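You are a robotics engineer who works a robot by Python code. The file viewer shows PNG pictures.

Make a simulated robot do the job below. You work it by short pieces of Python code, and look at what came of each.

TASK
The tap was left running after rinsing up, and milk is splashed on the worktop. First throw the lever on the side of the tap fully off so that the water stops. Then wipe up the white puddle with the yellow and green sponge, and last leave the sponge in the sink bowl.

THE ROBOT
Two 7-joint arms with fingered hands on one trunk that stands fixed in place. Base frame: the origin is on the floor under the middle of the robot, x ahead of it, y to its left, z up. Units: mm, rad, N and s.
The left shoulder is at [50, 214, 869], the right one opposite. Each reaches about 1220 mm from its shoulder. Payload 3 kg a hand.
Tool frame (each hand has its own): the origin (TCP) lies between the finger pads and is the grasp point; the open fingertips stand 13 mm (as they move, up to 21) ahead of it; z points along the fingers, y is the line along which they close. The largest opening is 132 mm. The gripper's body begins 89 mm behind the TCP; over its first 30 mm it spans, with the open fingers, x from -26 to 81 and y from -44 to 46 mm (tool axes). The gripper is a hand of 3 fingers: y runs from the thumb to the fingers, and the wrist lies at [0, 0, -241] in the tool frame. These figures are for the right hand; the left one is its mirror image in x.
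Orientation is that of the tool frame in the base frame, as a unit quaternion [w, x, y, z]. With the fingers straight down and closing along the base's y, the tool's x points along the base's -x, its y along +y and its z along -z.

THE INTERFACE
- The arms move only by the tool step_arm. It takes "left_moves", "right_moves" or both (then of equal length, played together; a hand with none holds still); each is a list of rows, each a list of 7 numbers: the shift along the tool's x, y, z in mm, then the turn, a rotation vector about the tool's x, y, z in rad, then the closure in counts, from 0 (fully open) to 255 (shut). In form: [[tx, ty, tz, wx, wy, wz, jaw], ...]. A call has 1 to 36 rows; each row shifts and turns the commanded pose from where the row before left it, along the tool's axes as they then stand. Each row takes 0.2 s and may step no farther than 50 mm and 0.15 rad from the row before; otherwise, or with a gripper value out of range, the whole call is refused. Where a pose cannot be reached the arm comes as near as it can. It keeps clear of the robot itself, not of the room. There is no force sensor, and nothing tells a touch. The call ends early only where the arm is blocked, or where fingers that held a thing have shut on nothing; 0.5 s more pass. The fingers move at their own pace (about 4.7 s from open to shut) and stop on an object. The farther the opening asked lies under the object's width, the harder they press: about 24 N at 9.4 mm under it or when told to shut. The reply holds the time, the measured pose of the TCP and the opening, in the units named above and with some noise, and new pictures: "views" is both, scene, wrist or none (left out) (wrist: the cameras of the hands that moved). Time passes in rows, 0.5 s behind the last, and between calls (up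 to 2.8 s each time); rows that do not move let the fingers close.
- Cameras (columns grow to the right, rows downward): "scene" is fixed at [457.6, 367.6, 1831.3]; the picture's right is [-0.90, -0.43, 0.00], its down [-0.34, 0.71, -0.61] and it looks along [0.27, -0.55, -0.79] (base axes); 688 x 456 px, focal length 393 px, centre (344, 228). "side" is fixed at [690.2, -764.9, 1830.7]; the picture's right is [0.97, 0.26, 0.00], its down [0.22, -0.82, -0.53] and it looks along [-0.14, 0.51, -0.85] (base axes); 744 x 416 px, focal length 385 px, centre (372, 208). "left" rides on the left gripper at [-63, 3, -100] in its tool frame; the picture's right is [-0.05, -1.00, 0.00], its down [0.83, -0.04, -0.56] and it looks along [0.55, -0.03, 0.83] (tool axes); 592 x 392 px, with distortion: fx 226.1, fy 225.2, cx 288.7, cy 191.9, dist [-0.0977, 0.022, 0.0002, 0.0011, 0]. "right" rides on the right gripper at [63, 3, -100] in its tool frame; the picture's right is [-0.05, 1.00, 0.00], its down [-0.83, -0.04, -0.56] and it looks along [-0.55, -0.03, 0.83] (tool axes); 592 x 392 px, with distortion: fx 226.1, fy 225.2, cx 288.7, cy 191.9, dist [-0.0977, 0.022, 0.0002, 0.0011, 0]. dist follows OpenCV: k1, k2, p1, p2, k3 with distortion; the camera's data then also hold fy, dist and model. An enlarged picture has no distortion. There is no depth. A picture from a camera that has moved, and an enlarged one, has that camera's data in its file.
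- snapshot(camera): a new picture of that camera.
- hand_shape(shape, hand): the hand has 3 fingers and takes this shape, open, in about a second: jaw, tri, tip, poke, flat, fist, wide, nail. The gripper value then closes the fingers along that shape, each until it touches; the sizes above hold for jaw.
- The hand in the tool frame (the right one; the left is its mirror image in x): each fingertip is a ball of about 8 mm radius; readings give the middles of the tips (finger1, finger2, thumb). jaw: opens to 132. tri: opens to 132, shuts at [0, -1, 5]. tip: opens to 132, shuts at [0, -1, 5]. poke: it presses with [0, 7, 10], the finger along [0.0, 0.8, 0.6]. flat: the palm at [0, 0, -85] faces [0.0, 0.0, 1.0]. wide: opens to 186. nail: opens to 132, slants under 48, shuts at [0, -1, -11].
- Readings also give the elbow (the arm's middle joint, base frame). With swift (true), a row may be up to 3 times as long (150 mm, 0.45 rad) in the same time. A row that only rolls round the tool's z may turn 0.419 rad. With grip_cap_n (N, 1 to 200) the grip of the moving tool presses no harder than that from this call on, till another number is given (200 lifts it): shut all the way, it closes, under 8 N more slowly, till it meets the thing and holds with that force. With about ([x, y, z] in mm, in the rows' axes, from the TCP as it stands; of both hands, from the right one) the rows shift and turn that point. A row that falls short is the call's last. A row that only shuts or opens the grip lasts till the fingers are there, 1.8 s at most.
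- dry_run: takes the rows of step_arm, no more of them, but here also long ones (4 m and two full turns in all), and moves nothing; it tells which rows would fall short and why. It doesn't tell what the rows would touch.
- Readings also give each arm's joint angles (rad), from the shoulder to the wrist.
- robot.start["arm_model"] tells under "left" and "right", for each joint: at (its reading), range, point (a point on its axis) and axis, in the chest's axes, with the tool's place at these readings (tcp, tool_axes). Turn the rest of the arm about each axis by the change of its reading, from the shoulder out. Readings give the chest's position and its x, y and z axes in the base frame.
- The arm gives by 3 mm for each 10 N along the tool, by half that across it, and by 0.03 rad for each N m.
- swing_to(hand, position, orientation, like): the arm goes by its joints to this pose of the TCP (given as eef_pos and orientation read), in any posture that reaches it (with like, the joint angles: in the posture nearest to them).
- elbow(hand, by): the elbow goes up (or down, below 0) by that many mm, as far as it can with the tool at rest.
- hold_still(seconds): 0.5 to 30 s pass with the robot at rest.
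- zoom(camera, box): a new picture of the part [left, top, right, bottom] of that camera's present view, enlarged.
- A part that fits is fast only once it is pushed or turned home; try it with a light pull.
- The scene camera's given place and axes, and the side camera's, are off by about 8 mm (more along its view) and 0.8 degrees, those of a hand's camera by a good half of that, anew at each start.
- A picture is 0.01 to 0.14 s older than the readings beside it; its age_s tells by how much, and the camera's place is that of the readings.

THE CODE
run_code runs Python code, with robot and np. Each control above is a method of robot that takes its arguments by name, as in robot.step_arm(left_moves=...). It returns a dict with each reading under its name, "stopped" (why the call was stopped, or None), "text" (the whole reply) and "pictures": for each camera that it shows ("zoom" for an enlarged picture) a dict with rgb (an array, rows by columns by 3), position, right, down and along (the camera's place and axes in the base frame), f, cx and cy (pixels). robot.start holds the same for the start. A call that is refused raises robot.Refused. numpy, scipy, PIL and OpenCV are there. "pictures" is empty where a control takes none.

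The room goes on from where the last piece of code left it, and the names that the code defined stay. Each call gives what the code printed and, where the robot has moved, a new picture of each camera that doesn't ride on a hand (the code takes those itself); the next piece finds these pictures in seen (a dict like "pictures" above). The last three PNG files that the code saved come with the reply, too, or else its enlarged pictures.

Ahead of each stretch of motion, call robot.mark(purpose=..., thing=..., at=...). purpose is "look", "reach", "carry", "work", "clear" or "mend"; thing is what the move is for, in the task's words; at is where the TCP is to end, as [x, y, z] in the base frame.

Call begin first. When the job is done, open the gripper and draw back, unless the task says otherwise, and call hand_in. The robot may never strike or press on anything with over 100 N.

Request:
begin()

```text
The code runs in /workdir/runs/start0.
t: 0.0
left_eef_pos: [533.2, 6.8, 1145.3]
left_orientation: [0.0, 0.204, 0.979, 0.0]
left_finger_gap: 132.1
left_shape: jaw
left_fingertips: [[-12.1, 73.4, 4.9], [11.6, 74.1, 4.8], [0.2, -74.9, 4.7]]
left_joint angles: [-0.37, 0.117, -0.021, 0.265, 0.04, 0.578, 1.55]
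left_elbow: [301.0, 100.7, 1457.8]
right_eef_pos: [353.0, -401.1, 1257.8]
right_orientation: [0.0, 0.205, 0.979, 0.0]
right_finger_gap: 132.1
right_shape: jaw
right_fingertips: [[12.0, 74.5, 5.2], [-12.4, 73.8, 4.4], [-0.1, -75.3, 4.0]]
right_joint angles: [0.532, -0.012, 0.009, 0.297, -0.021, 0.663, -1.698]
right_elbow: [139.7, -271.5, 1518.8]
chest position: [0.6, 0.2, 954.3]
chest axes: [[1.0, 0.0, 0.0], [0.0, 1.0, 0.0], [0.0, 0.0, 1.0]]
at 0 s; pictures: scene, side
```

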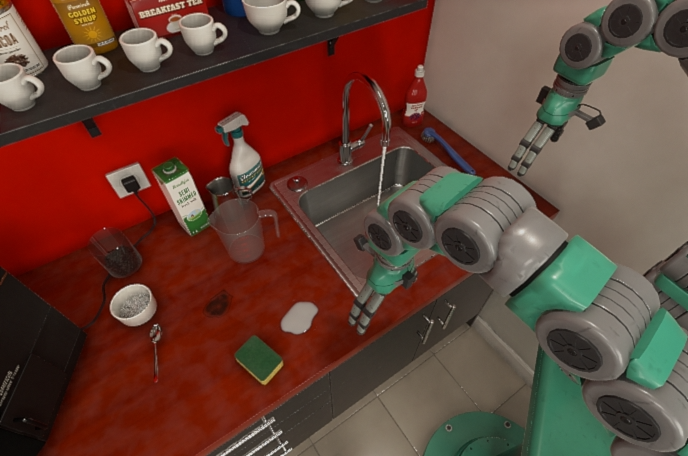

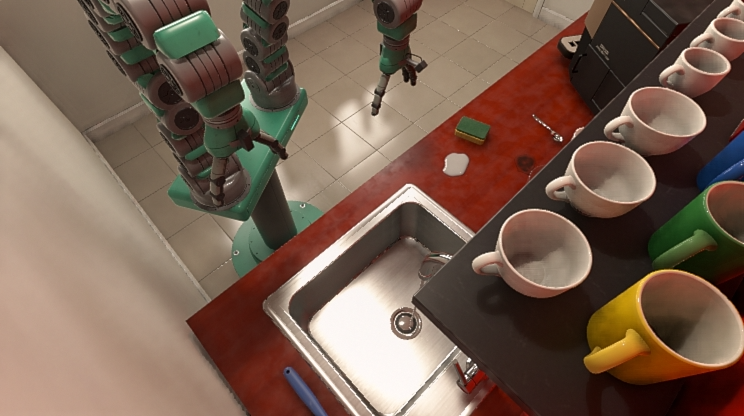

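```python
import json
print({k:v for k,v in robot.start.items() if k not in('pictures','text')})
for k,p in robot.start['pictures'].items():
    print(k,{a:b for a,b in p.items() if a!='rgb'})
from PIL import Image
def save(p,n): Image.fromarray(np.asarray(p['rgb']).astype('uint8')).save(n)
z1=robot.zoom(camera='scene',box=[310,60,430,200])['pictures']['zoom'];save(z1,'z1.png')
z2=robot.zoom(camera='side',box=[400,270,530,416])['pictures']['zoom'];save(z2,'z2.png')
z3=robot.zoom(camera='scene',box=[190,270,340,400])['pictures']['zoom'];save(z3,'z3.png')
print({a:b for a,b in z1.items() if a!='rgb'},z1['rgb'].shape)
```

```text
{'stopped': None, 't': 0.0, 'left_eef_pos': [533.2, 6.8, 1145.3], 'left_orientation': [0.0, 0.204, 0.979, 0.0], 'left_finger_gap': 132.1, 'left_shape': 'jaw', 'left_fingertips': [[-12.1, 73.4, 4.9], [11.6, 74.1, 4.8], [0.2, -74.9, 4.7]], 'left_joint angles': [-0.37, 0.117, -0.021, 0.265, 0.04, 0.578, 1.55], 'left_elbow': [301.0, 100.7, 1457.8], 'right_eef_pos': [353.0, -401.1, 1257.8], 'right_orientation': [0.0, 0.205, 0.979, 0.0], 'right_finger_gap': 132.1, 'right_shape': 'jaw', 'right_fingertips': [[12.0, 74.5, 5.2], [-12.4, 73.8, 4.4], [-0.1, -75.3, 4.0]], 'right_joint angles': [0.532, -0.012, 0.009, 0.297, -0.021, 0.663, -1.698], 'right_elbow': [139.7, -271.5, 1518.8], 'chest position': [0.6, 0.2, 954.3], 'chest axes': [[1.0, 0.0, 0.0], [0.0, 1.0, 0.0], [0.0, 0.0, 1.0]], 'arm_model': {'left': {'at': [-0.36984, 0.11694, -0.02129, 0.26459, 0.04014, 0.57735, 1.54968], 'range': [[-2.46091, 2.46091], [-0.41888, 0.64577], [-0.62832, 0.62832], [-0.29671, 0.64577], [-2.86234, 2.86234], [-0.68068, 0.68068], [-3.00197, 3.00197]], 'point': [[50.0, 213.7, -85.0], [74.6, 204.2, 148.9], [122.6, 183.9, 291.2], [302.2, 102.0, 503.6], [371.3, 73.5, 515.8], [533.3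, 6.8, 432.2], [533.3, 6.8, 372.2]], 'axis': [[0.0, 0.0, 1.0], [1.0845, 2.7971, 0.0], [-1.7512, 0.679, 0.6871], [1.4993, 3.7049, 0.1605], [-0.9125, 0.3762, -0.1606], [1.1433, 2.7736, 0.0016], [-0.0002, -0.0005, 1.0]], 'slides': [False, False, False, False, False, False, False], 'tcp': [533.4, 6.9, 190.8], 'tool_axes': [[-0.9162, 0.4006, 0.0], [0.4006, 0.9162, 0.0005], [0.0002, 0.0005, -1.0]]}, 'right': {'at': [0.5332, -0.01187, 0.00925, 0.29653, -0.02025, 0.66357, -1.69855], 'range': [[-2.46091, 2.46091], [-0.41888, 0.64577], [-0.62832, 0.62832], [-0.29671, 0.64577], [-2.86234, 2.86234], [-0.68068, 0.68068], [-3.00197, 3.00197]], 'point': [[50.0, -213.8, -85.0], [47.7, -212.4, 151.5], [42.7, -210.2, 302.9], [138.4, -272.3, 565.8], [197.7, -307.9, 596.7], [352.0, -400.5, 545.5], [352.0, -400.5, 485.5]], 'axis': [[0.0, 0.0, -1.0], [1.5247, 2.5837, 0.0], [1.7213, -1.0158, 0.0716], [2.0303, 3.4456, 0.0739], [0.7828, -0.47, 0.4079], [1.5443, 2.572, 0.0], [0.0, 0.0, -1.0]], 'slides': [False, False, False, False, False, False, False], 'tcp': [352.0, -400.5, 304.1], 'tool_axes': [[-0.916, 0.4013, 0.0], [0.4013, 0.916, 0.0], [0.0, 0.0, -1.0]]}}}
scene {'position': array([ 457.6,  367.6, 1831.3]), 'right': array([-0.9007, -0.4344,  0.    ]), 'down': array([-0.3438,  0.7129, -0.6112]), 'along': array([ 0.2655, -0.5506, -0.7914]), 'f': 392.6, 'cx': 344.0, 'cy': 228.0, 'age_s': 0.101}
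right {'position': array([ 296.2, -371.7, 1356.7]), 'right': array([4.478e-01, 8.941e-01, 5.000e-04]), 'down': array([ 0.7429, -0.3724,  0.5563]), 'along': array([ 0.4976, -0.2487, -0.831 ]), 'f': 226.1, 'cx': 288.7, 'cy': 191.9, 'fy': 225.2, 'dist': array([-0.0977,  0.022 ,  0.0002,  0.0011,  0.    ]), 'model': 'radial', 'age_s': 0.037}
left {'position': array([ 591.9,  -14.6, 1244.5]), 'right': array([-0.3523, -0.9359, -0.0015]), 'down': array([-0.7781,  0.292 ,  0.5561]), 'along': array([-0.52  ,  0.1972, -0.8311]), 'f': 226.1, 'cx': 288.7, 'cy': 191.9, 'fy': 225.2, 'dist': array([-0.0977,  0.022 ,  0.0002,  0.0011,  0.    ]), 'model': 'radial', 'age_s': 0.043}
side {'position': array([ 690.2, -764.9, 1830.7]), 'right': array([0.9658, 0.2592, 0.    ]), 'down': array([ 0.2194, -0.8175, -0.5324]), 'along': array([-0.138 ,  0.5142, -0.8465]), 'f': 385.4, 'cx': 372.0, 'cy': 208.0, 'age_s': 0.095}
{'position': array([ 457.6,  367.6, 1831.3]), 'right': array([-0.9007, -0.4344,  0.    ]), 'down': array([-0.3438,  0.7129, -0.6112]), 'along': array([ 0.2655, -0.5506, -0.7914]), 'f': 1278.8, 'cx': 259.3, 'cy': 547.2, 'age_s': 0.101} (456, 688, 3)
at 0 s; pictures: z1.png, z2.png, z3.png
```

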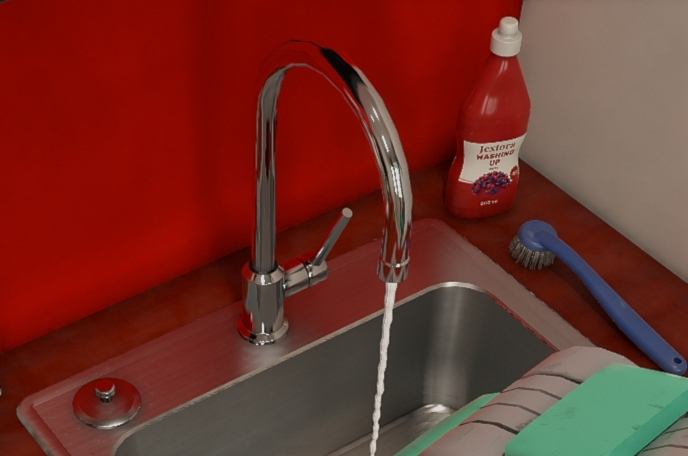

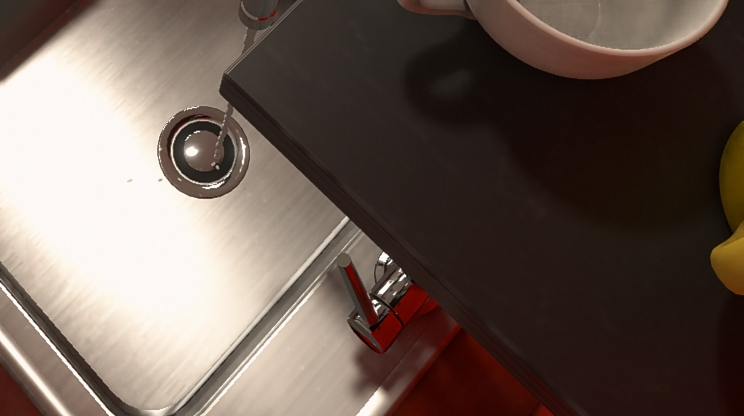

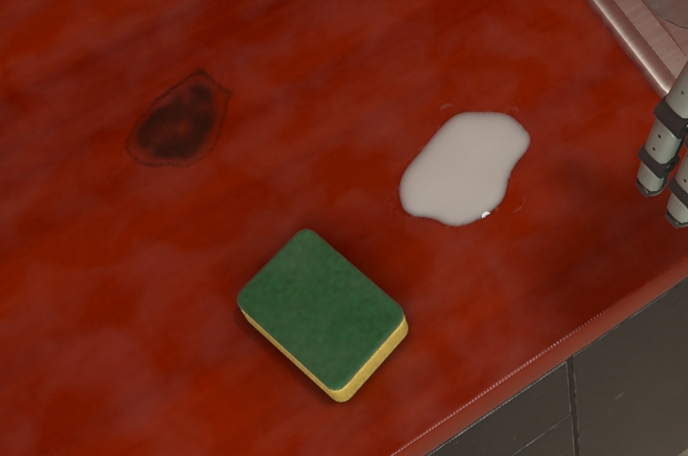

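```python
z4=robot.zoom(camera='side',box=[430,100,510,190])['pictures']['zoom'];save(z4,'z4.png')
pr=robot.snapshot(camera='right')['pictures']['right'];save(pr,'pr.png')
pl=robot.snapshot(camera='left')['pictures']['left'];save(pl,'pl.png')
```

```text
at 0 s; pictures: z4.png, pr.png, pl.png
```

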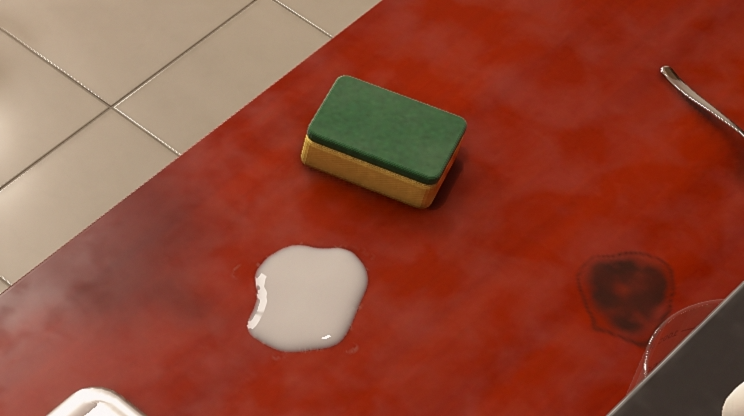

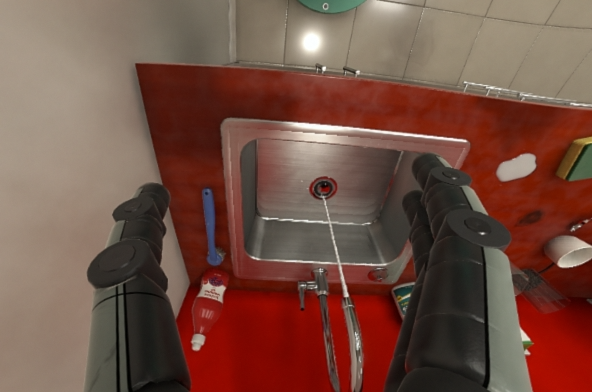

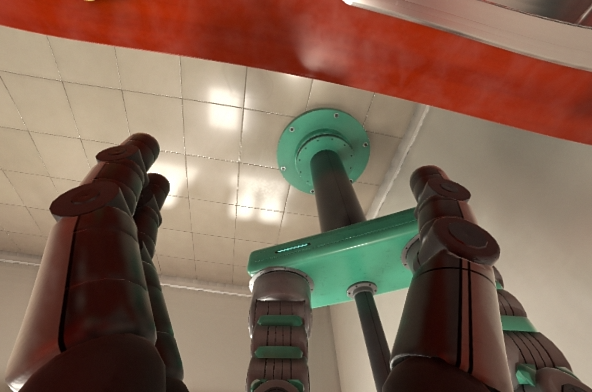

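```python
z5=robot.zoom(camera='right',box=[280,255,370,325])['pictures']['zoom'];save(z5,'z5.png')
z6=robot.zoom(camera='scene',box=[325,112,395,172])['pictures']['zoom'];save(z6,'z6.png')
z7=robot.zoom(camera='side',box=[440,350,510,400])['pictures']['zoom'];save(z7,'z7.png')
for z in (z5,z6,z7): print({a:b for a,b in z.items() if a!='rgb'},z['rgb'].shape)
```

```text
{'position': array([ 296.2, -371.7, 1356.7]), 'right': array([4.478e-01, 8.941e-01, 5.000e-04]), 'down': array([ 0.7429, -0.3724,  0.5563]), 'along': array([ 0.4976, -0.2487, -0.831 ]), 'f': 1168.3, 'cx': 99.9, 'cy': -329.8, 'age_s': 0.037} (393, 592, 3)
{'position': array([ 457.6,  367.6, 1831.3]), 'right': array([-0.9007, -0.4344,  0.    ]), 'down': array([-0.3438,  0.7129, -0.6112]), 'along': array([ 0.2655, -0.5506, -0.7914]), 'f': 2983.8, 'cx': 222.4, 'cy': 881.6, 'age_s': 0.101} (456, 688, 3)
{'position': array([ 690.2, -764.9, 1830.7]), 'right': array([0.9658, 0.2592, 0.    ]), 'down': array([ 0.2194, -0.8175, -0.5324]), 'along': array([-0.138 ,  0.5142, -0.8465]), 'f': 3206.8, 'cx': -485.0, 'cy': -1181.4, 'age_s': 0.095} (416, 744, 3)
at 0 s; pictures: z5.png, z6.png, z7.png
```

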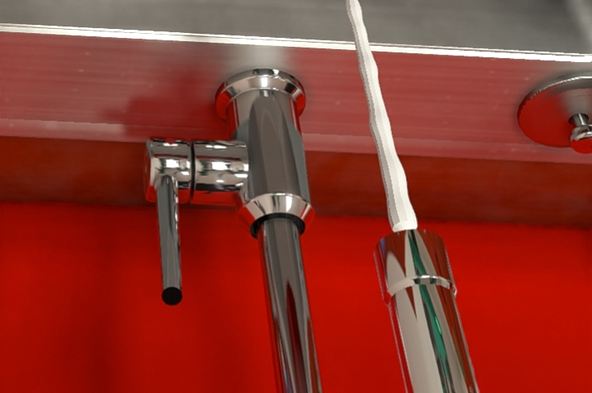

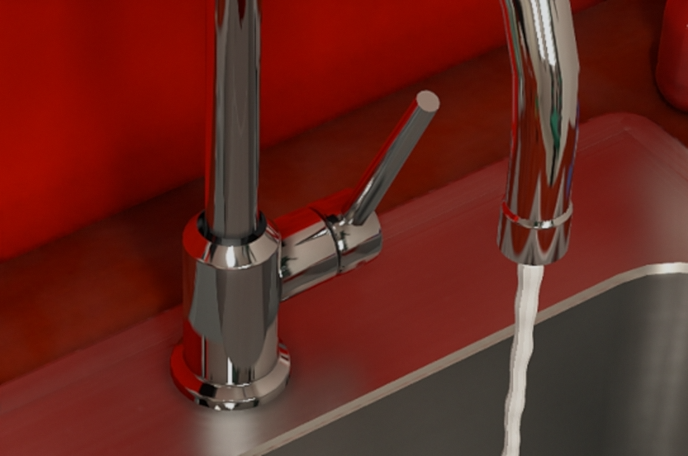

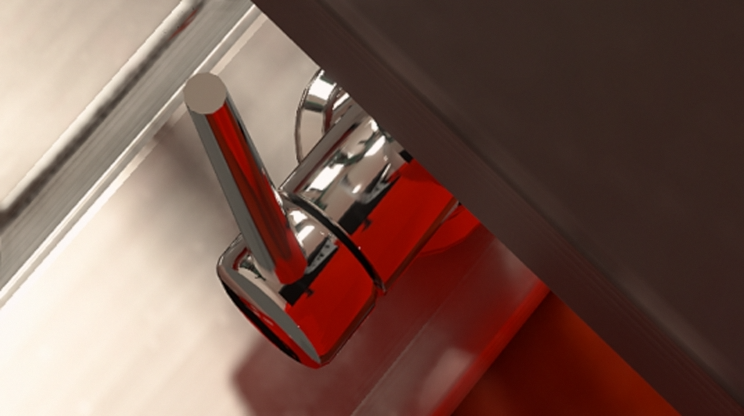

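```python
import cv2
np.set_printoptions(precision=3,suppress=True,linewidth=160)
def ray(p,u,v):
    if 'dist' in p:
        K=np.array([[p['f'],0,p['cx']],[0,p.get('fy',p['f']),p['cy']],[0,0,1]])
        x,y=cv2.undistortPointsIter(np.array([[[u,v]]],float),K,np.array(p['dist']),None,None,(3,100,1e-9))[0,0]
    else:
        x=(u-p['cx'])/p['f'];y=(v-p['cy'])/p['f']
    d=np.array(p['along'])+x*np.array(p['right'])+y*np.array(p['down'])
    return np.array(p['position'],float),d/np.linalg.norm(d)
def tri(*obs):
    A=np.zeros((3,3));b=np.zeros(3);R=[]
    for p,u,v in obs:
        o,d=ray(p,u,v);M=np.eye(3)-np.outer(d,d);A+=M;b+=M@o;R.append((M,o))
    X=np.linalg.solve(A,b)
    return X,np.array([np.linalg.norm(M@(X-o)) for M,o in R])
def onz(p,u,v,z):
    o,d=ray(p,u,v);return o+d*(z-o[2])/d[2]
def proj(p,X):
    d=np.array(X,float)-p['position'];z=d@p['along'];x=d@p['right']/z;y=d@p['down']/z
    if 'dist' in p:
        k1,k2,p1,p2,k3=p['dist'];r2=x*x+y*y;s=1+k1*r2+k2*r2*r2
        x,y=x*s+2*p1*x*y+p2*(r2+2*x*x),y*s+p1*(r2+2*y*y)+2*p2*x*y
    return np.array([p['cx']+p['f']*x,p['cy']+p.get('fy',p['f'])*y])
S0=robot.start['pictures']['scene'];D0=robot.start['pictures']['side']
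print('lever tip',tri((z5,172,296),(z6,428,101),(z7,205,93)))
print('lever root',tri((z5,167,181),(z6,354,216),(z7,287,272)))
print('spout',tri((z5,410,243),(z6,533,250),(z2,258,12)))
print('spout2',tri((z5,410,243),(z6,533,250)))
print('body top',tri((z5,278,217),(z6,232,224)))
print('base',tri((z5,261,99),(z6,231,370)))
print('drain',tri((pr,323,187),(z2,204,152)))
print('sponge top corners')
for a,b in [((306,228),(439,185)),((235,301),(469,121)),((338,394),(340,73)),((407,313),(305,137))]:
    print(tri((z3,*a),(z4,*b)))
print('puddle',tri((z3,464,168),(z4,309,298),(pr,517,167)))
print('stain',tri((z3,181,122),(z4,627,292),(pr,531,218)))
print('counter corner',tri((S0,559,211),(D0,187,320),(pr,135,63)))
print('sink corner front left',tri((D0,409,182),(pr,472,140)))
print('sink corner front right',tri((D0,261,304),(pr,220,117)))
```

```text
lever tip (array([ 812.693, -585.445, 1054.42 ]), array([7.363, 9.717, 7.252]))
lever root (array([ 851.126, -601.681,  967.822]), array([7.116, 8.939, 6.991]))
spout (array([ 720.225, -451.403, 1111.807]), array([5.388, 6.591, 5.127]))
spout2 (array([ 727.484, -454.901, 1107.342]), array([4.158, 4.158]))
body top (array([ 900.222, -559.784,  976.489]), array([3.114, 3.114]))
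base (array([ 900.838, -559.42 ,  895.053]), array([6.089, 6.089]))
drain (array([ 703.386, -447.634,  733.843]), array([1.81, 1.81]))
sponge top corners
(array([817.3  , 123.206, 920.026]), array([0.215, 0.215]))
(array([830.876, 186.845, 921.39 ]), array([0.153, 0.153]))
(array([736.742, 208.242, 922.551]), array([1.173, 1.173]))
(array([723.288, 143.576, 920.237]), array([0.225, 0.225]))
puddle (array([750.1  ,  25.732, 897.388]), array([3.413, 3.326, 4.991]))
stain (array([956.943,  83.176, 899.879]), array([5.805, 5.334, 8.499]))
counter corner (array([ 193.323, -625.81 ,  907.61 ]), array([7.107, 1.565, 8.247]))
sink corner front left (array([621.796, -86.77 , 907.164]), array([0.883, 0.883]))
sink corner front right (array([ 346.105, -544.87 ,  908.102]), array([4.075, 4.075]))
at 0 s; pictures: none, as the robot has not moved
```

```python
def Z(cam,box,name=None):
    z=robot.zoom(camera=cam,box=box)['pictures']['zoom']
    if name: save(z,name)
    return z
z8=Z('right',[470,115,592,235],'z8.png')
z9=Z('right',[170,170,280,360],'z9.png')
z10=Z('side',[170,280,380,416],'z10.png')
```

```text
at 0 s; pictures: z8.png, z9.png, z10.png
```

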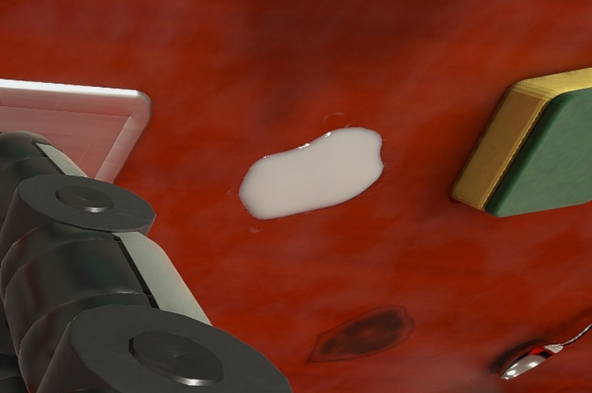

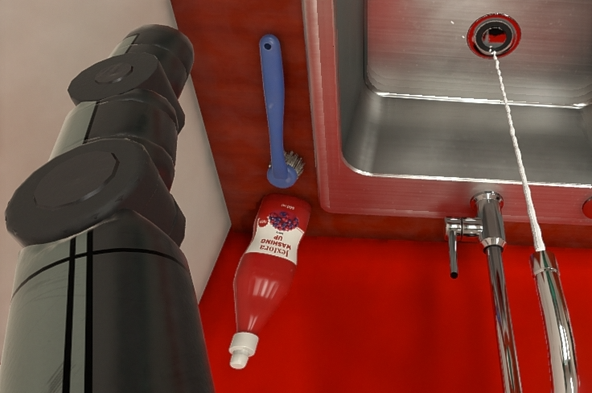

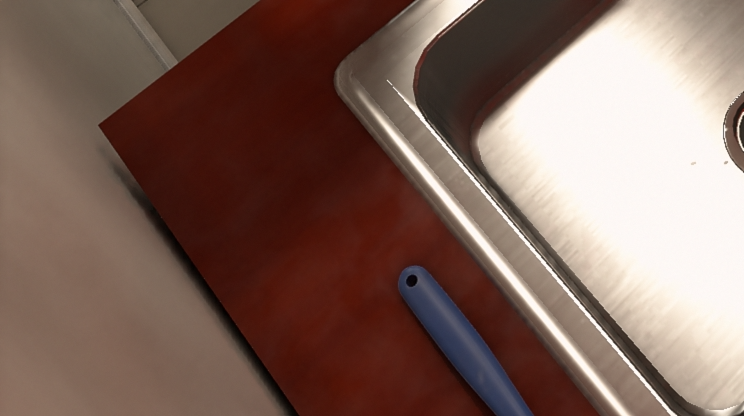

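```python
z11=Z('scene',[325,270,415,345],'z11.png')
z12=Z('scene',[485,110,575,185],'z12.png')
z13=Z('side',[345,40,445,125],'z13.png')
```

```text
at 0 s; pictures: z11.png, z12.png, z13.png
```

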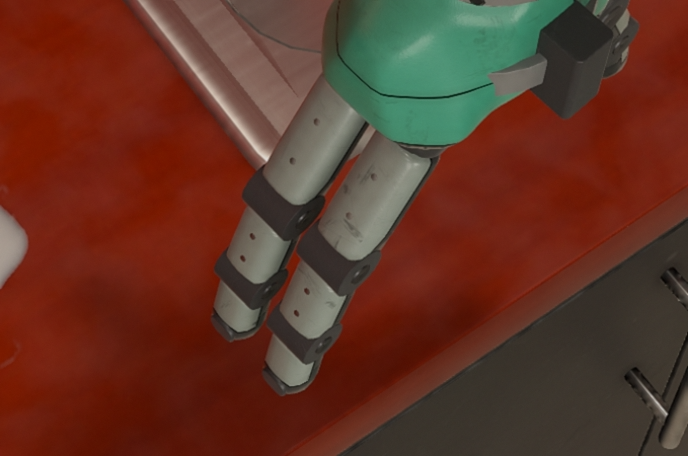

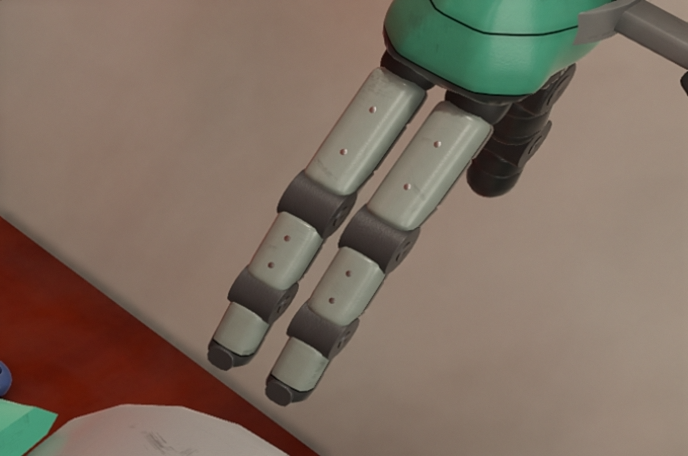

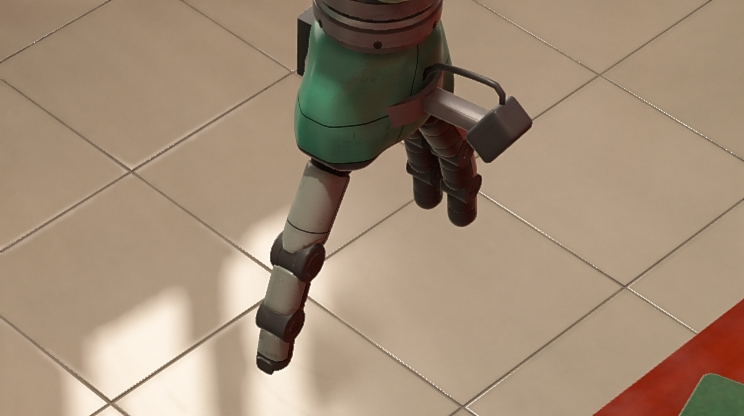

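```python
z14=Z('side',[190,110,310,215],'z14.png')
z15=Z('side',[505,95,595,175],'z15.png')
z16=Z('scene',[100,275,240,395],'z16.png')
```

```text
at 0 s; pictures: z14.png, z15.png, z16.png
```

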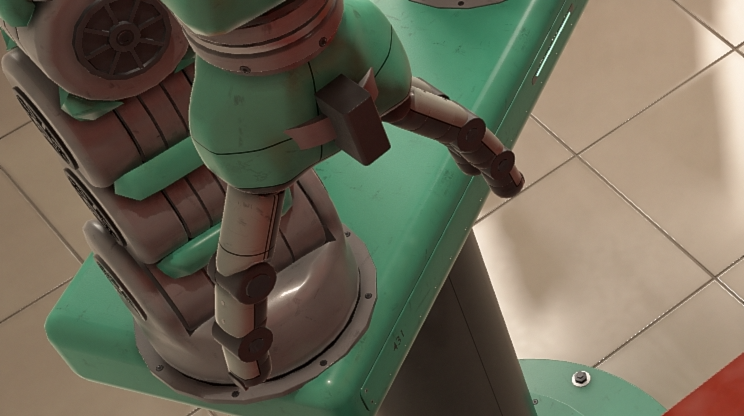

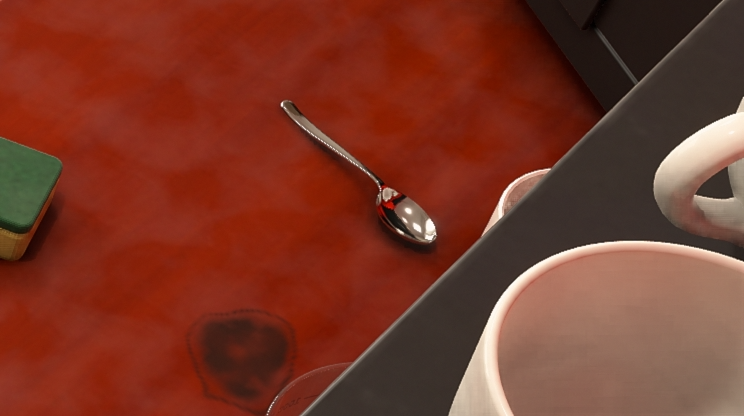

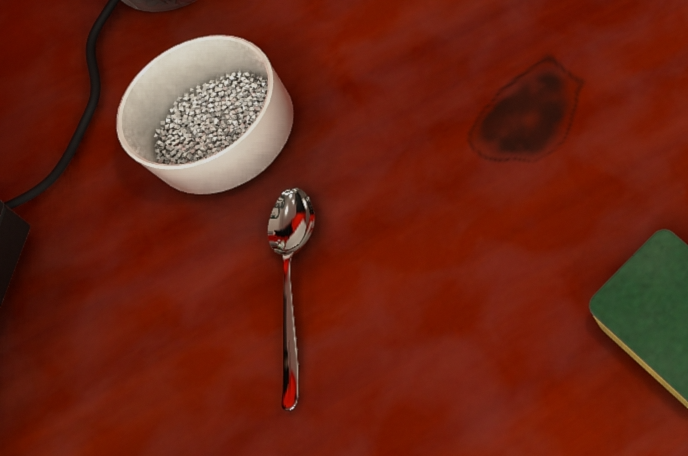

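```python
from scipy.spatial.transform import Rotation as Rot
from scipy.optimize import least_squares
def Rq(q): return Rot.from_quat([q[1],q[2],q[3],q[0]]).as_matrix()
st=robot.start
tips={}
for h in('left','right'):
    m=st['arm_model'][h]
    R=np.array(m['tool_axes']).T;P=np.array(m['tcp'])+[0,0,954.3]
    tips[h]=[P+R@np.array(t) for t in ([ (12 if h=='right' else -12),74,5],[(-12 if h=='right' else 12),74,5],[0,-75,4])]
    print(h,tips[h])
for z,h in((z11,'left'),(z12,'right'),(z13,'left'),(z14,'right')):
    print([proj(z,t) for t in tips[h]])
print([proj(pr,t) for t in tips['right']],[proj(pl,t) for t in tips['left']])
z17=Z('scene',[400,50,580,230],'z17.png')
z18=Z('right',[120,0,400,140],'z18.png')
z19=Z('scene',[380,280,540,456],'z19.png')
```

```text
left [array([ 574.04 ,   69.894, 1140.137]), array([ 552.051,   79.508, 1140.137]), array([ 503.356,  -61.813, 1141.062])]
right [array([ 370.704, -327.9  , 1253.4  ]), array([ 392.688, -337.532, 1253.4  ]), array([ 321.902, -469.2  , 1254.4  ])]
[array([264.565, 292.198]), array([316.822, 347.63 ]), array([622.348,  44.967])]
[array([324.224, 388.102]), array([264.278, 350.964]), array([528.791, 182.973])]
[array([450.24 , 198.941]), array([414.704, 180.678]), array([262.869, 339.297])]
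[array([461.698, 146.413]), array([495.675, 169.703]), array([238.473, 353.553])]
[array([429.555, 156.276]), array([417.756, 194.514]), array([153.54 , 189.238])] [array([149.003, 154.596]), array([160.505, 192.694]), array([423.455, 187.635])]
at 0 s; pictures: z17.png, z18.png, z19.png
```

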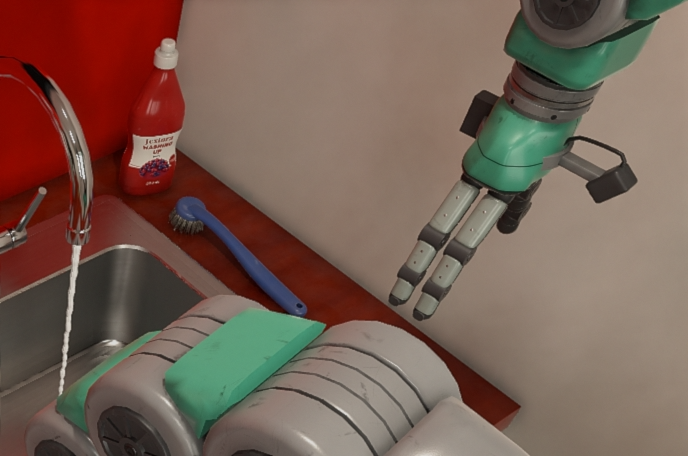

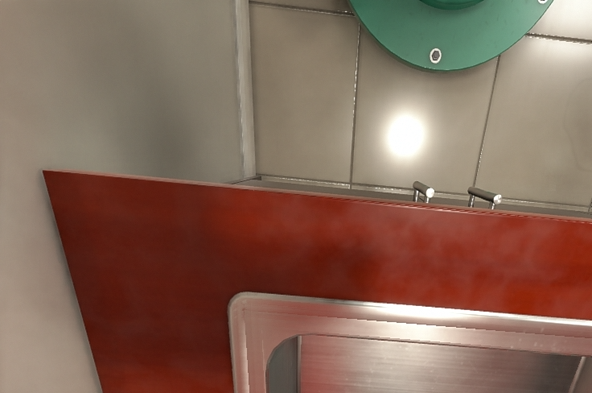

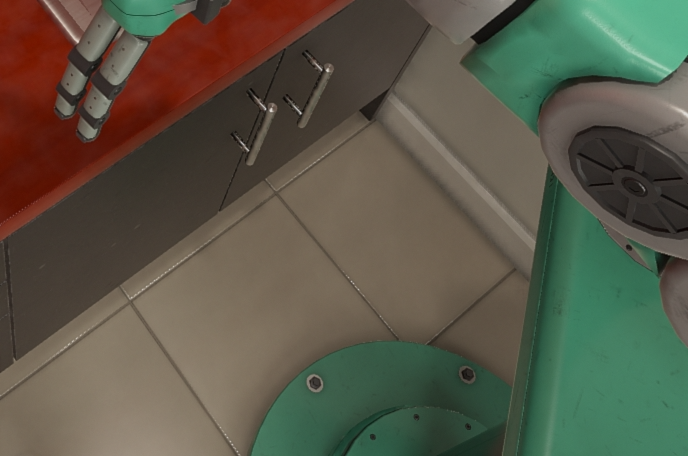

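```python
def corr(p,e):
    q=dict(p);B=np.array([p['right'],p['down'],p['along']]).T
    B2=B@Rot.from_rotvec(e[3:]).as_matrix()
    q['right'],q['down'],q['along']=B2.T;q['position']=np.array(p['position'])+B@e[:3];return q
feat={
'levtip':[('right',z5,172,296),('scene',z6,428,101),('side',z7,205,93)],
'levroot':[('right',z5,167,181),('scene',z6,354,216),('side',z7,287,272)],
'hole':[('right',z9,268,46),('scene',z17,300,305.5),('side',z10,412,281)],
'corner':[('right',z18,42,170),('scene',z17,521.5,406),('side',z10,98.5,125)],
'drain':[('right',z9,494,36),('side',z2,204,152)],
'cap':[('right',z9,238,363),('scene',z1,508,24)],
'spoontip':[('right',z8,502,377),('scene',z16,293,188),('side',z15,434,241)],
'spoonend':[('scene',z16,289,411),('side',z15,283,101)],
'spoonneck':[('right',z8,562,346),('scene',z16,287,256),('side',z15,382,186)],
'stain':[('right',z8,364,335),('scene',z3,181,122),('side',z4,627,292)],
'puddle':[('right',z8,313,174),('scene',z3,464,168),('side',z4,309,298)],
'bodytop':[('right',z5,278,219),('scene',z6,232,224)],
'base':[('right',z5,261,103),('scene',z6,231,368)],
'sp1':[('scene',z3,306,231),('side',z4,433,181)],
'sp2':[('scene',z3,239,300),('side',z4,465,122)],
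'sp3':[('scene',z3,337,390),('side',z4,342,76)],
'sp4':[('scene',z3,403,313),('side',z4,309,135)],
'plug':[('right',z5,584,139),('scene',z1,105,388)],
}
known=[('scene',z11,237,323,tips['left'][0]),('scene',z11,287,376,tips['left'][1]),
('scene',z12,288,386,tips['right'][0]),('scene',z12,231,349,tips['right'][1]),('scene',z12,494,173,tips['right'][2]),
('side',z13,462,211,tips['left'][0]),('side',z13,428,194,tips['left'][1]),('side',z13,274,357,tips['left'][2]),
('side',z14,509,182,tips['right'][1]),('side',z14,247,369,tips['right'][2])]
cams=['scene','side','right','left']
def BA(feat,known):
    names=list(feat)
    x0=np.concatenate([np.zeros(24)]+[tri(*[o[1:] for o in feat[n]])[0] for n in names])
    def res(x):
        E={c:x[6*i:6*i+6]*[1,1,1,.001,.001,.001] for i,c in enumerate(cams)};r=[]
        for c in cams:
            k=1 if c in('scene','side') else .6
            r+=list(E[c]/(k*np.array([5,5,9,.009,.009,.009])))
        for i,n in enumerate(names):
            X=x[24+3*i:27+3*i]
            for c,p,u,v in feat[n]:
                q=corr(p,E[c]);d=(X-q['position'])@q['along']
                r+=list((proj(q,X)-[u,v])*d/p['f']/1.0)
        for c,p,u,v,X in known:
            q=corr(p,E[c]);d=(X-q['position'])@q['along']
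            r+=list((proj(q,X)-[u,v])*d/p['f']/1.5)
        return np.array(r)
    s=least_squares(res,x0,loss='soft_l1',f_scale=2)
    x=s.x
    E={c:x[6*i:6*i+6]*[1,1,1,.001,.001,.001] for i,c in enumerate(cams)}
    return E,{n:x[24+3*i:27+3*i] for i,n in enumerate(names)},s
E,P,s=BA(feat,known)
for c in E:print(c,E[c][:3],np.degrees(E[c][3:]))
for n in P:print(n,P[n],tri(*[(corr(p,E[c]),u,v) for c,p,u,v in feat[n]])[1])
print(s.fun[-20:])
```

```text
scene [ 2.757  0.075 15.017] [0.428 0.753 0.877]
side [-1.634 -2.653  2.2  ] [ 0.301 -0.305  0.116]
right [-1.695 -2.896 -0.367] [ 0.19   0.364 -0.116]
left [ 0. -0.  0.] [ 0.  0. -0.]
levtip [ 796.38  -581.561 1063.522] [0.228 0.343 0.268]
levroot [ 833.307 -597.346  979.806] [0.924 0.596 0.494]
hole [ 466.98  -666.258  929.958] [0.346 0.337 0.149]
corner [ 185.737 -622.458  915.765] [0.405 0.297 0.204]
drain [ 694.051 -442.575  746.064] [0.013 0.013]
cap [ 732.172 -838.333 1136.326] [0.353 0.353]
spoontip [1039.147  180.735  926.908] [0.689 0.672 0.926]
spoonend [951.046 289.047 917.365] [0.428 0.428]
spoonneck [1010.258  216.635  928.387] [1.905 1.115 1.362]
stain [937.806  71.539 917.281] [0.322 0.681 0.445]
puddle [736.953  16.938 914.093] [0.659 0.335 0.606]
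bodytop [ 868.701 -548.634  997.374] [1.968 1.968]
base [ 868.728 -547.754  921.951] [1.236 1.236]
sp1 [801.143 111.188 943.609] [0.367 0.367]
sp2 [815.327 168.994 944.908] [0.349 0.349]
sp3 [728.385 191.065 945.029] [0.675 0.675]
sp4 [715.26  131.927 943.21 ] [0.065 0.065]
plug [ 962.784 -385.294  939.724] [0.088 0.088]
[-0.498 -0.403  0.341  0.192  1.018 -0.21   0.087 -0.125 -0.308  0.777  0.083  0.618 -0.524  0.205  0.39  -1.074 -0.864  0.533  0.772 -0.109]
at 0 s; pictures: none, as the robot has not moved
```

```python
C=lambda c,p:corr(p,E[c])
cS,cD,cR=C('scene',S0),C('side',D0),C('right',pr)
a=onz(C('side',z10),98.5,125,915);b=onz(C('side',z4),384,0,915);b2=onz(C('side',z4),0,294,915)
print(a,b,b2)
U=(b-a)/np.linalg.norm(b-a);N=np.array([U[1],-U[0],0]);print(U,N,np.degrees(np.arctan2(N[1],N[0])))
def L(X): X=np.array(X);return np.array([X@N,X@U,X[2]])
def W(n,u,z): return n*N+u*U+np.array([0,0,z])
for n in P:print(n,L(P[n]))
print('wall',L(onz(C('right',z5),20,203,915)),L(onz(C('right',z5),560,228,915)),L(onz(C('scene',z1),0,353,915)))
print('sidewall',L(onz(C('scene',z1),600,212,915)))
print('shelf corner',L(tri((cS,427,4),(C('side',z2),222,75))[0]),tri((cS,427,4),(C('side',z2),222,75))[1])
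print('spout',L(tri((C('right',z5),410,243),(C('scene',z6),533,250))[0]))
for nm,uv in dict(fl=(409,182),fr=(261,304),bfl=(408,201),bfr=(284,309),bbr=(420,415)).items(): print(nm,L(onz(cD,*uv,918)))
for uv in [(270,187),(297,203),(402,143),(397,127)]: print(uv,L(onz(cS,*uv,918)))
for uv in [(240,143),(242,258),(400,262)]: print(uv,L(onz(cR,*uv,918)))
# top-down rectified maps
def topdown(p,z,n0,n1,u0,u1,s=1):
    nn,uu=np.meshgrid(np.arange(n1,n0,-s),np.arange(u1,u0,-s),indexing='ij')
    X=nn[...,None]*N+uu[...,None]*U+[0,0,z]
    uv=proj(p,X.reshape(-1,3)).T.reshape(*nn.shape,2).astype('float32')
    return cv2.remap(np.asarray(p['rgb']).astype('uint8'),uv[...,0],uv[...,1],cv2.INTER_LINEAR)
def grid(im,n1,u1,s=1,step=100):
    im=im.copy();H,Wd=im.shape[:2]
    for n in range(-2000,2000,step):
        r=int((n1-n)/s)
        if 0<=r<H: cv2.line(im,(0,r),(Wd,r),(0,255,255),1);cv2.putText(im,str(n),(2,r-2),0,.4,(255,255,255))
        c=int((u1-n)/s)
        if 0<=c<Wd: cv2.line(im,(c,0),(c,H),(0,255,255),1);cv2.putText(im,str(n),(c+2,12),0,.4,(255,255,255))
    return im
Image.fromarray(grid(topdown(cS,915,420,1150,-480,850,1.3),1150,850,1.3)).save('t1.png')
Image.fromarray(grid(topdown(cD,915,420,1150,-480,850,1.3),1150,850,1.3)).save('t2.png')
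Image.fromarray(grid(topdown(cR,915,420,1150,-480,850,1.3),1150,850,1.3)).save('t3.png')
```

```text
[ 185.454 -622.187  915.   ] [749.647 309.754 915.   ] [541.039 -33.125 915.   ]
[0.518 0.855 0.   ] [ 0.855 -0.518  0.   ] -31.190537703769035
levtip [ 982.445  -85.063 1063.522]
levroot [1022.209  -79.441  979.806]
hole [ 744.524 -328.108  929.958]
corner [ 481.251 -436.291  915.765]
drain [822.928 -19.161 746.064]
cap [1060.497 -337.97  1136.326]
spoontip [795.338 692.77  926.908]
spoonend [663.879 739.799 917.365]
spoonneck [752.033 708.519 928.387]
stain [765.197 546.875 917.281]
puddle [621.654 396.147 914.093]
bodytop [1027.259  -19.441  997.374]
base [1026.827  -18.674  921.951]
sp1 [627.755 510.017 943.609]
sp2 [609.951 566.812 944.908]
sp3 [524.147 540.666 945.029]
sp4 [543.546 483.28  943.21 ]
plug [1023.152  169.012  939.724]
wall [1152.929 -155.787  915.   ] [1153.673  203.488  915.   ] [1150.063  221.741  915.   ]
sidewall [ 975.442 -445.732  915.   ]
shelf corner [ 906.528 -165.428 1421.185] [0.676 0.676]
spout [ 836.915  -19.334 1119.063]
fl [569.878 242.274 918.   ]
fr [ 572.612 -282.882  918.   ]
bfl [613.76  191.628 918.   ]
bfr [ 621.246 -250.002  918.   ]
bbr [1000.036 -180.285  918.   ]
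(270, 187) [1060.351  247.242  918.   ]
(297, 203) [953.118 210.358 918.   ]
(402, 143) [ 990.883 -236.458  918.   ]
(397, 127) [1070.62  -278.448  918.   ]
(240, 143) [ 620.948 -249.227  918.   ]
(242, 258) [ 976.621 -256.169  918.   ]
(400, 262) [962.526 221.446 918.   ]
at 0 s; pictures: t1.png, t2.png, t3.png
```

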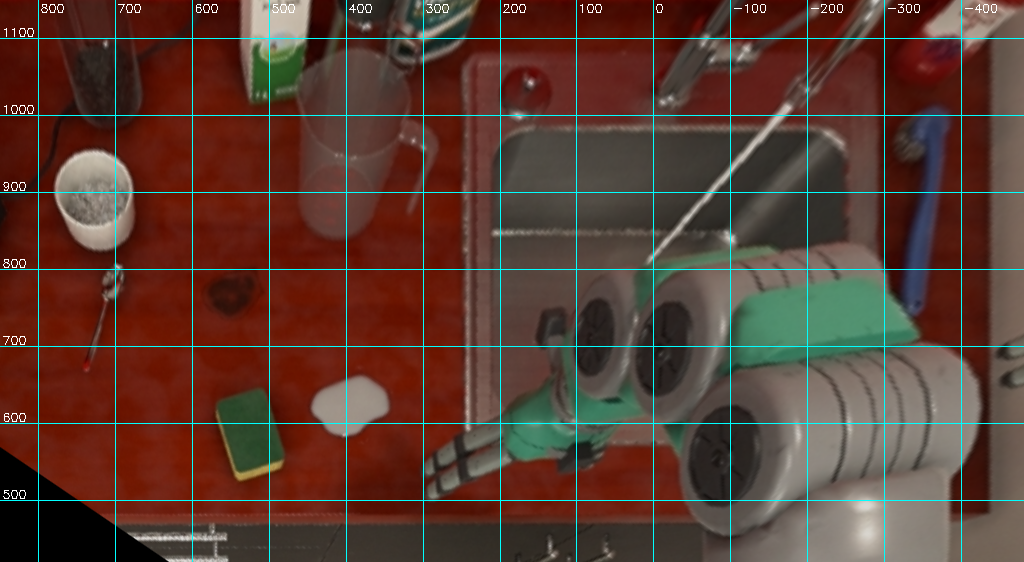

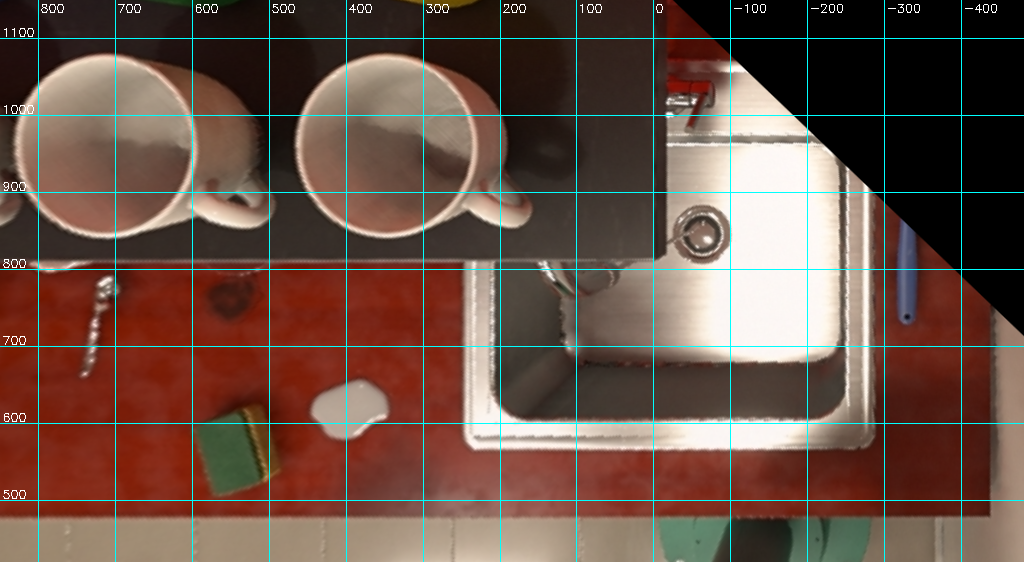

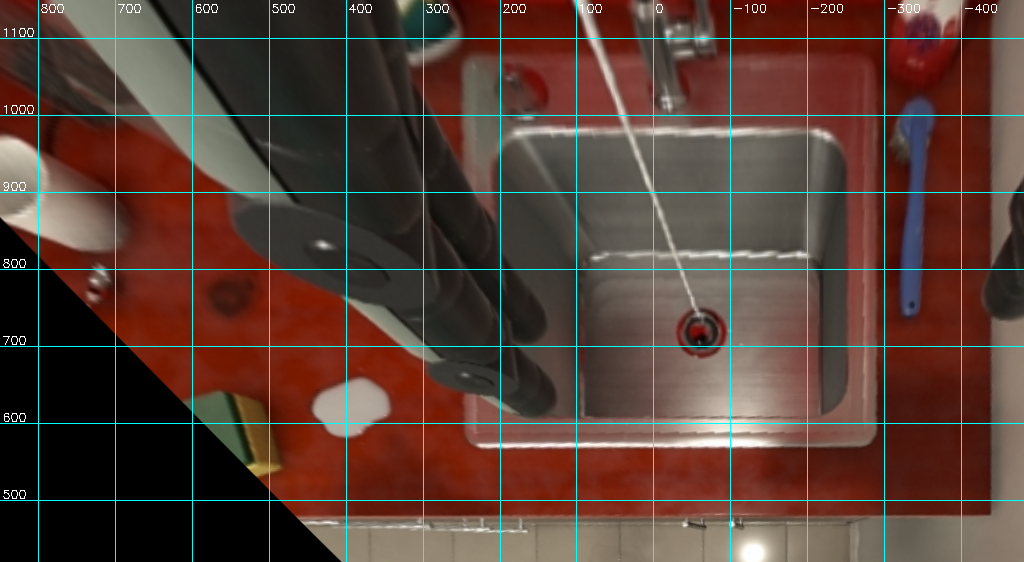

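```python
from scipy.interpolate import CubicSpline,PchipInterpolator
from scipy.spatial.transform import Slerp
EZ=np.array([0,0,1.])
def orth(R):
    u,_,v=np.linalg.svd(R);return u@v
cmd={h:(np.array(st['arm_model'][h]['tcp'])+[0,0,954.3],orth(np.array(st['arm_model'][h]['tool_axes']).T)) for h in('left','right')}
def Rtool(yaw,pitch):
    # yaw from N toward U (deg); pitch 0 = fingers down, 90 = level, toward the wall
    y,p=np.radians([yaw,pitch]);f=np.cos(y)*N+np.sin(y)*U;l=np.cross(EZ,f)
    z=np.sin(p)*f-np.cos(p)*EZ;return np.array([np.cross(l,z),l,z]).T
def rows_from(start,poses,jaws):
    p,R=start;rows=[]
    jaws=np.broadcast_to(jaws,len(poses))
    for (p2,R2),j in zip(poses,jaws):
        rows.append([*map(float,R.T@(p2-p)),*map(float,Rot.from_matrix(R.T@R2).as_rotvec()),float(j)]);p,R=p2,R2
    return rows
def ease(t,a=.25):
    t=np.asarray(t,float);v=1/(1-a)
    return np.where(t<a,v*t*t/(2*a),np.where(t>1-a,1-v*(1-t)**2/(2*a),v*(t-a/2)))
def path(start,pts,Rend,n,rot=(0,1)):
    pts=np.array([start[0]]+list(pts));d=np.r_[0,np.cumsum(np.linalg.norm(np.diff(pts,axis=0),axis=1))];d/=d[-1]
    B=np.array([N,U,EZ]);sp=PchipInterpolator(d,pts@B.T);sl=Slerp([0,1],Rot.from_matrix([start[1],Rend]))
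    s=np.clip(ease(np.arange(1,n+1)/n),0,1)
    return [(sp(t)@B,sl(np.clip((t-rot[0])/(rot[1]-rot[0]),0,1)).as_matrix()) for t in s]
def lim(rows):
    r=np.array(rows);return np.linalg.norm(r[:,:3],axis=1).max(),np.linalg.norm(r[:,3:6],axis=1).max()
def FK(h,q):
    m=st['arm_model'][h];R=np.eye(3);t=np.zeros(3);pts=[]
    for i in range(7):
        p=np.array(m['point'][i]);Ri=Rot.from_rotvec(np.array(m['axis'][i])*(q[i]-m['at'][i])).as_matrix()
        pts.append(R@p+t);t=t+R@(p-Ri@p);R=R@Ri
    return R@m['tcp']+t+[0,0,954.3],R@np.array(m['tool_axes']).T,np.array(pts)+[0,0,954.3]
RL=Rtool(20,88)
print(L(cmd['right'][0]),L(cmd['left'][0]))
pp=path(cmd['right'],[W(770,-150,1075),W(935,-102,1030)],RL,26,rot=(0,.92))
rr=rows_from(cmd['right'],pp,255);print(lim(rr))
ext=rows_from(pp[-1],[(W(980,-89,1030),RL),(W(1015,-89,1043),RL),(W(1055,-89,1040),RL)],255)
print(robot.dry_run(right_moves=rr+ext)['text'])
RS=Rtool(17.2,0)
tl=[(W(577,525,1030),RS),(W(577,525,944),RS),(W(620,500,944),Rtool(0,0)),(W(620,300,944),Rtool(0,0)),(W(640,300,1010),Rtool(0,0)),(W(730,90,1000),Rtool(0,0)),(W(730,90,775),Rtool(0,0))]
print(robot.dry_run(left_moves=rows_from(cmd['left'],tl,0))['text'])
```

```text
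[ 508.532 -160.312 1258.4  ] [ 452.724  282.143 1145.1  ]
(np.float64(26.285100853883385), np.float64(0.08629305836909007))
every row is in reach
right fingertips at the last pose, as now bent (base frame): [[875.0, -551.0, 1027.0], [876.0, -551.0, 1051.0], [845.0, -697.0, 1039.0]]
left hand would fall short: row 6, 7 (row 6: joint 6 at its end (1 is at the shoulder); short by 128.0 mm and 0.0 rad; another posture of the arm reaches the last pose)
left fingertips at the last pose, as now bent (base frame): [[720.0, -244.0, 770.0], [699.0, -232.0, 770.0], [632.0, -365.0, 771.0]]
at 0 s; pictures: scene, side
```

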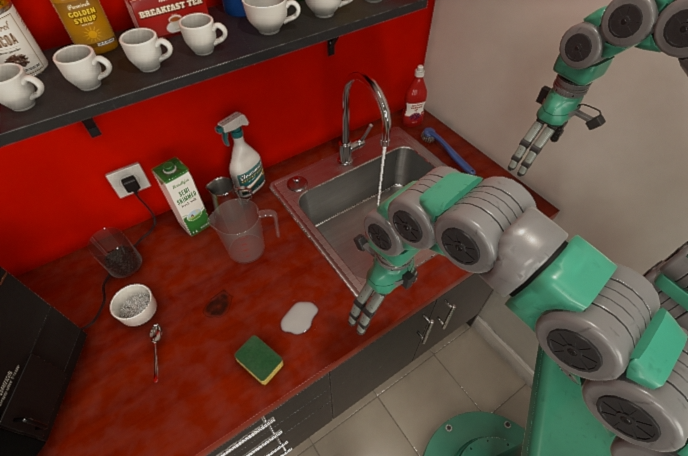

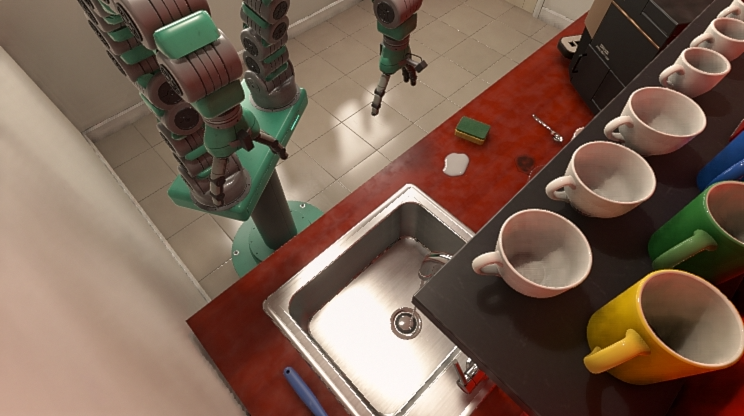

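```python
def IK(h,p,R,q0,w=3):
    m=st['arm_model'][h];rg=np.array(m['range'])
    def f(q):
        a,B,_=FK(h,q);return np.r_[a-p,300*Rot.from_matrix(orth(R.T@B)).as_rotvec(),w*(q-q0)*[1,3,2,4,1,3,1]]
    s=least_squares(f,np.clip(q0,rg[:,0]+1e-4,rg[:,1]-1e-4),bounds=(rg[:,0],rg[:,1]));return s.x,np.linalg.norm(s.fun[:6])
q=np.array(st['arm_model']['right']['at'])
for p,R in pp[::3]+[(W(1015,-89,1043),RL)]:
    q,e=IK('right',p,R,q);print(L(p),q,round(e,2),[L(x).round() for x in FK('right',q)[2][[3,4,5]]])
q=np.array(st['arm_model']['left']['at'])
for p,R in tl:
    q,e=IK('left',p,R,q);print(L(p),q,round(e,2),[L(x).round() for x in FK('left',q)[2][[2,3,4,5]]])
for n,u,yaw,pit in[(700,110,0,0),(700,110,0,10),(730,100,0,15),(730,100,-15,15)]:
    t2=tl[:5]+[(W(n,u,1000),Rtool(yaw,pit)),(W(n,u,775),Rtool(yaw,0))]
    print(n,u,yaw,pit,robot.dry_run(left_moves=rows_from(cmd['left'],t2,0))['text'])
```

```text
[ 509.998 -160.311 1256.872] [ 0.534 -0.012  0.01   0.298 -0.02   0.659 -1.699] 0.0 [array([ 259., -162., 1520.]), array([ 329., -161., 1551.]), array([ 508., -161., 1498.])]
[ 532.236 -160.206 1234.478] [ 0.539 -0.01   0.021  0.32  -0.017  0.597 -1.714] 0.01 [array([ 262., -168., 1519.]), array([ 334., -168., 1543.]), array([ 508., -166., 1475.])]
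[ 582.283 -159.344 1189.139] [ 0.549  0.003  0.053  0.363 -0.018  0.457 -1.76 ] 0.03 [array([ 278., -185., 1513.]), array([ 353., -187., 1522.]), array([ 509., -179., 1418.])]
[ 644.307 -157.226 1142.026] [ 0.547  0.037  0.115  0.402 -0.041  0.29  -1.844] 0.04 [array([ 318., -217., 1493.]), array([ 393., -216., 1482.]), array([ 517., -193., 1344.])]
[ 708.619 -153.976 1103.109] [ 0.495  0.086  0.232  0.416 -0.122  0.142 -1.97 ] 0.04 [array([ 373., -263., 1445.]), array([ 444., -256., 1419.]), array([ 537., -205., 1265.])]
[ 774.856 -149.599 1073.134] [ 0.314  0.115  0.467  0.384 -0.381  0.061 -2.117] 0.07 [array([ 412., -311., 1351.]), array([ 482., -296., 1327.]), array([ 571., -215., 1184.])]
[ 844.112 -134.509 1049.85 ] [ 0.121  0.182  0.458  0.357 -0.998 -0.078 -1.421] 0.14 [array([ 478., -237., 1306.]), array([ 543., -217., 1273.]), array([ 621., -211., 1103.])]
[ 904.767 -113.237 1035.122] [ 0.033  0.273  0.41   0.281 -1.046 -0.16  -1.174] 0.05 [array([ 526., -166., 1240.]), array([ 593., -156., 1205.]), array([ 678., -196., 1044.])]
[ 933.101 -102.697 1030.275] [ 0.028  0.306  0.36   0.244 -1.05  -0.15  -1.03 ] 0.02 [array([ 540., -134., 1218.]), array([ 609., -127., 1187.]), array([ 706., -185., 1039.])]
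[1015.  -89. 1043.] [ 0.264  0.396  0.097  0.135 -1.156 -0.089 -0.511] 0.16 [array([ 570.,  -89., 1143.]), array([ 645.,  -81., 1130.]), array([ 788., -171., 1051.])]
[ 577.  525. 1030.] [-0.08   0.324 -0.004  0.021  0.005  0.681  1.415] 18.98 [array([  68.,  275., 1189.]), array([ 323.,  401., 1247.]), array([ 382.,  430., 1284.]), array([ 556.,  515., 1267.])]
[577. 525. 944.] [-0.08   0.381 -0.004 -0.013  0.004  0.681  1.416] 3.43 [array([  80.,  281., 1166.]), array([ 340.,  409., 1175.]), array([ 400.,  438., 1210.]), array([ 573.,  523., 1185.])]
[620. 500. 944.] [-0.135  0.392 -0.004 -0.033  0.004  0.681  1.171] 24.83 [array([  85.,  273., 1161.]), array([ 352.,  387., 1160.]), array([ 413.,  412., 1198.]), array([ 591.,  488., 1183.])]
[620. 300. 944.] [-0.285  0.333 -0.084  0.077  0.094  0.609  1.477] 0.1 [array([  81.,  247., 1185.]), array([ 366.,  276., 1233.]), array([ 439.,  283., 1252.]), array([ 620.,  300., 1185.])]
[ 640.  300. 1010.] [-0.406  0.335 -0.005  0.017  0.006  0.681  1.444] 11.43 [array([  85.,  229., 1185.]), array([ 368.,  265., 1234.]), array([ 434.,  274., 1270.]), array([ 626.,  298., 1249.])]
[ 730.   90. 1000.] [-0.684  0.376 -0.004 -0.044  0.004  0.676  1.719] 77.12 [array([  94.,  184., 1168.]), array([ 380.,  142., 1181.]), array([ 441.,  133., 1225.]), array([ 633.,  104., 1227.])]
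[730.  90. 775.] [-0.684  0.476 -0.004 -0.045  0.001  0.581  1.719] 71.76 [array([ 107.,  183., 1125.]), array([ 384.,  141., 1052.]), array([ 455.,  131., 1075.]), array([ 639.,  103., 1021.])]
700 110 0 0 left hand would fall short: row 6, 7 (row 6: joint 6 at its end (1 is at the shoulder); short by 67.0 mm and 0.0 rad; another posture of the arm reaches the last pose)
left fingertips at the last pose, as now bent (base frame): [[704.0, -211.0, 770.0], [684.0, -199.0, 770.0], [617.0, -333.0, 771.0]]
700 110 0 10 every row is in reach
left fingertips at the last pose, as now bent (base frame): [[704.0, -211.0, 769.0], [684.0, -199.0, 769.0], [617.0, -333.0, 770.0]]
730 100 0 15 every row is in reach
left fingertips at the last pose, as now bent (base frame): [[725.0, -235.0, 770.0], [704.0, -223.0, 770.0], [637.0, -357.0, 771.0]]
730 100 -15 15 every row is in reach
left fingertips at the last pose, as now bent (base frame): [[738.0, -250.0, 770.0], [721.0, -233.0, 770.0], [622.0, -344.0, 771.0]]
at 0 s; pictures: scene, side
```

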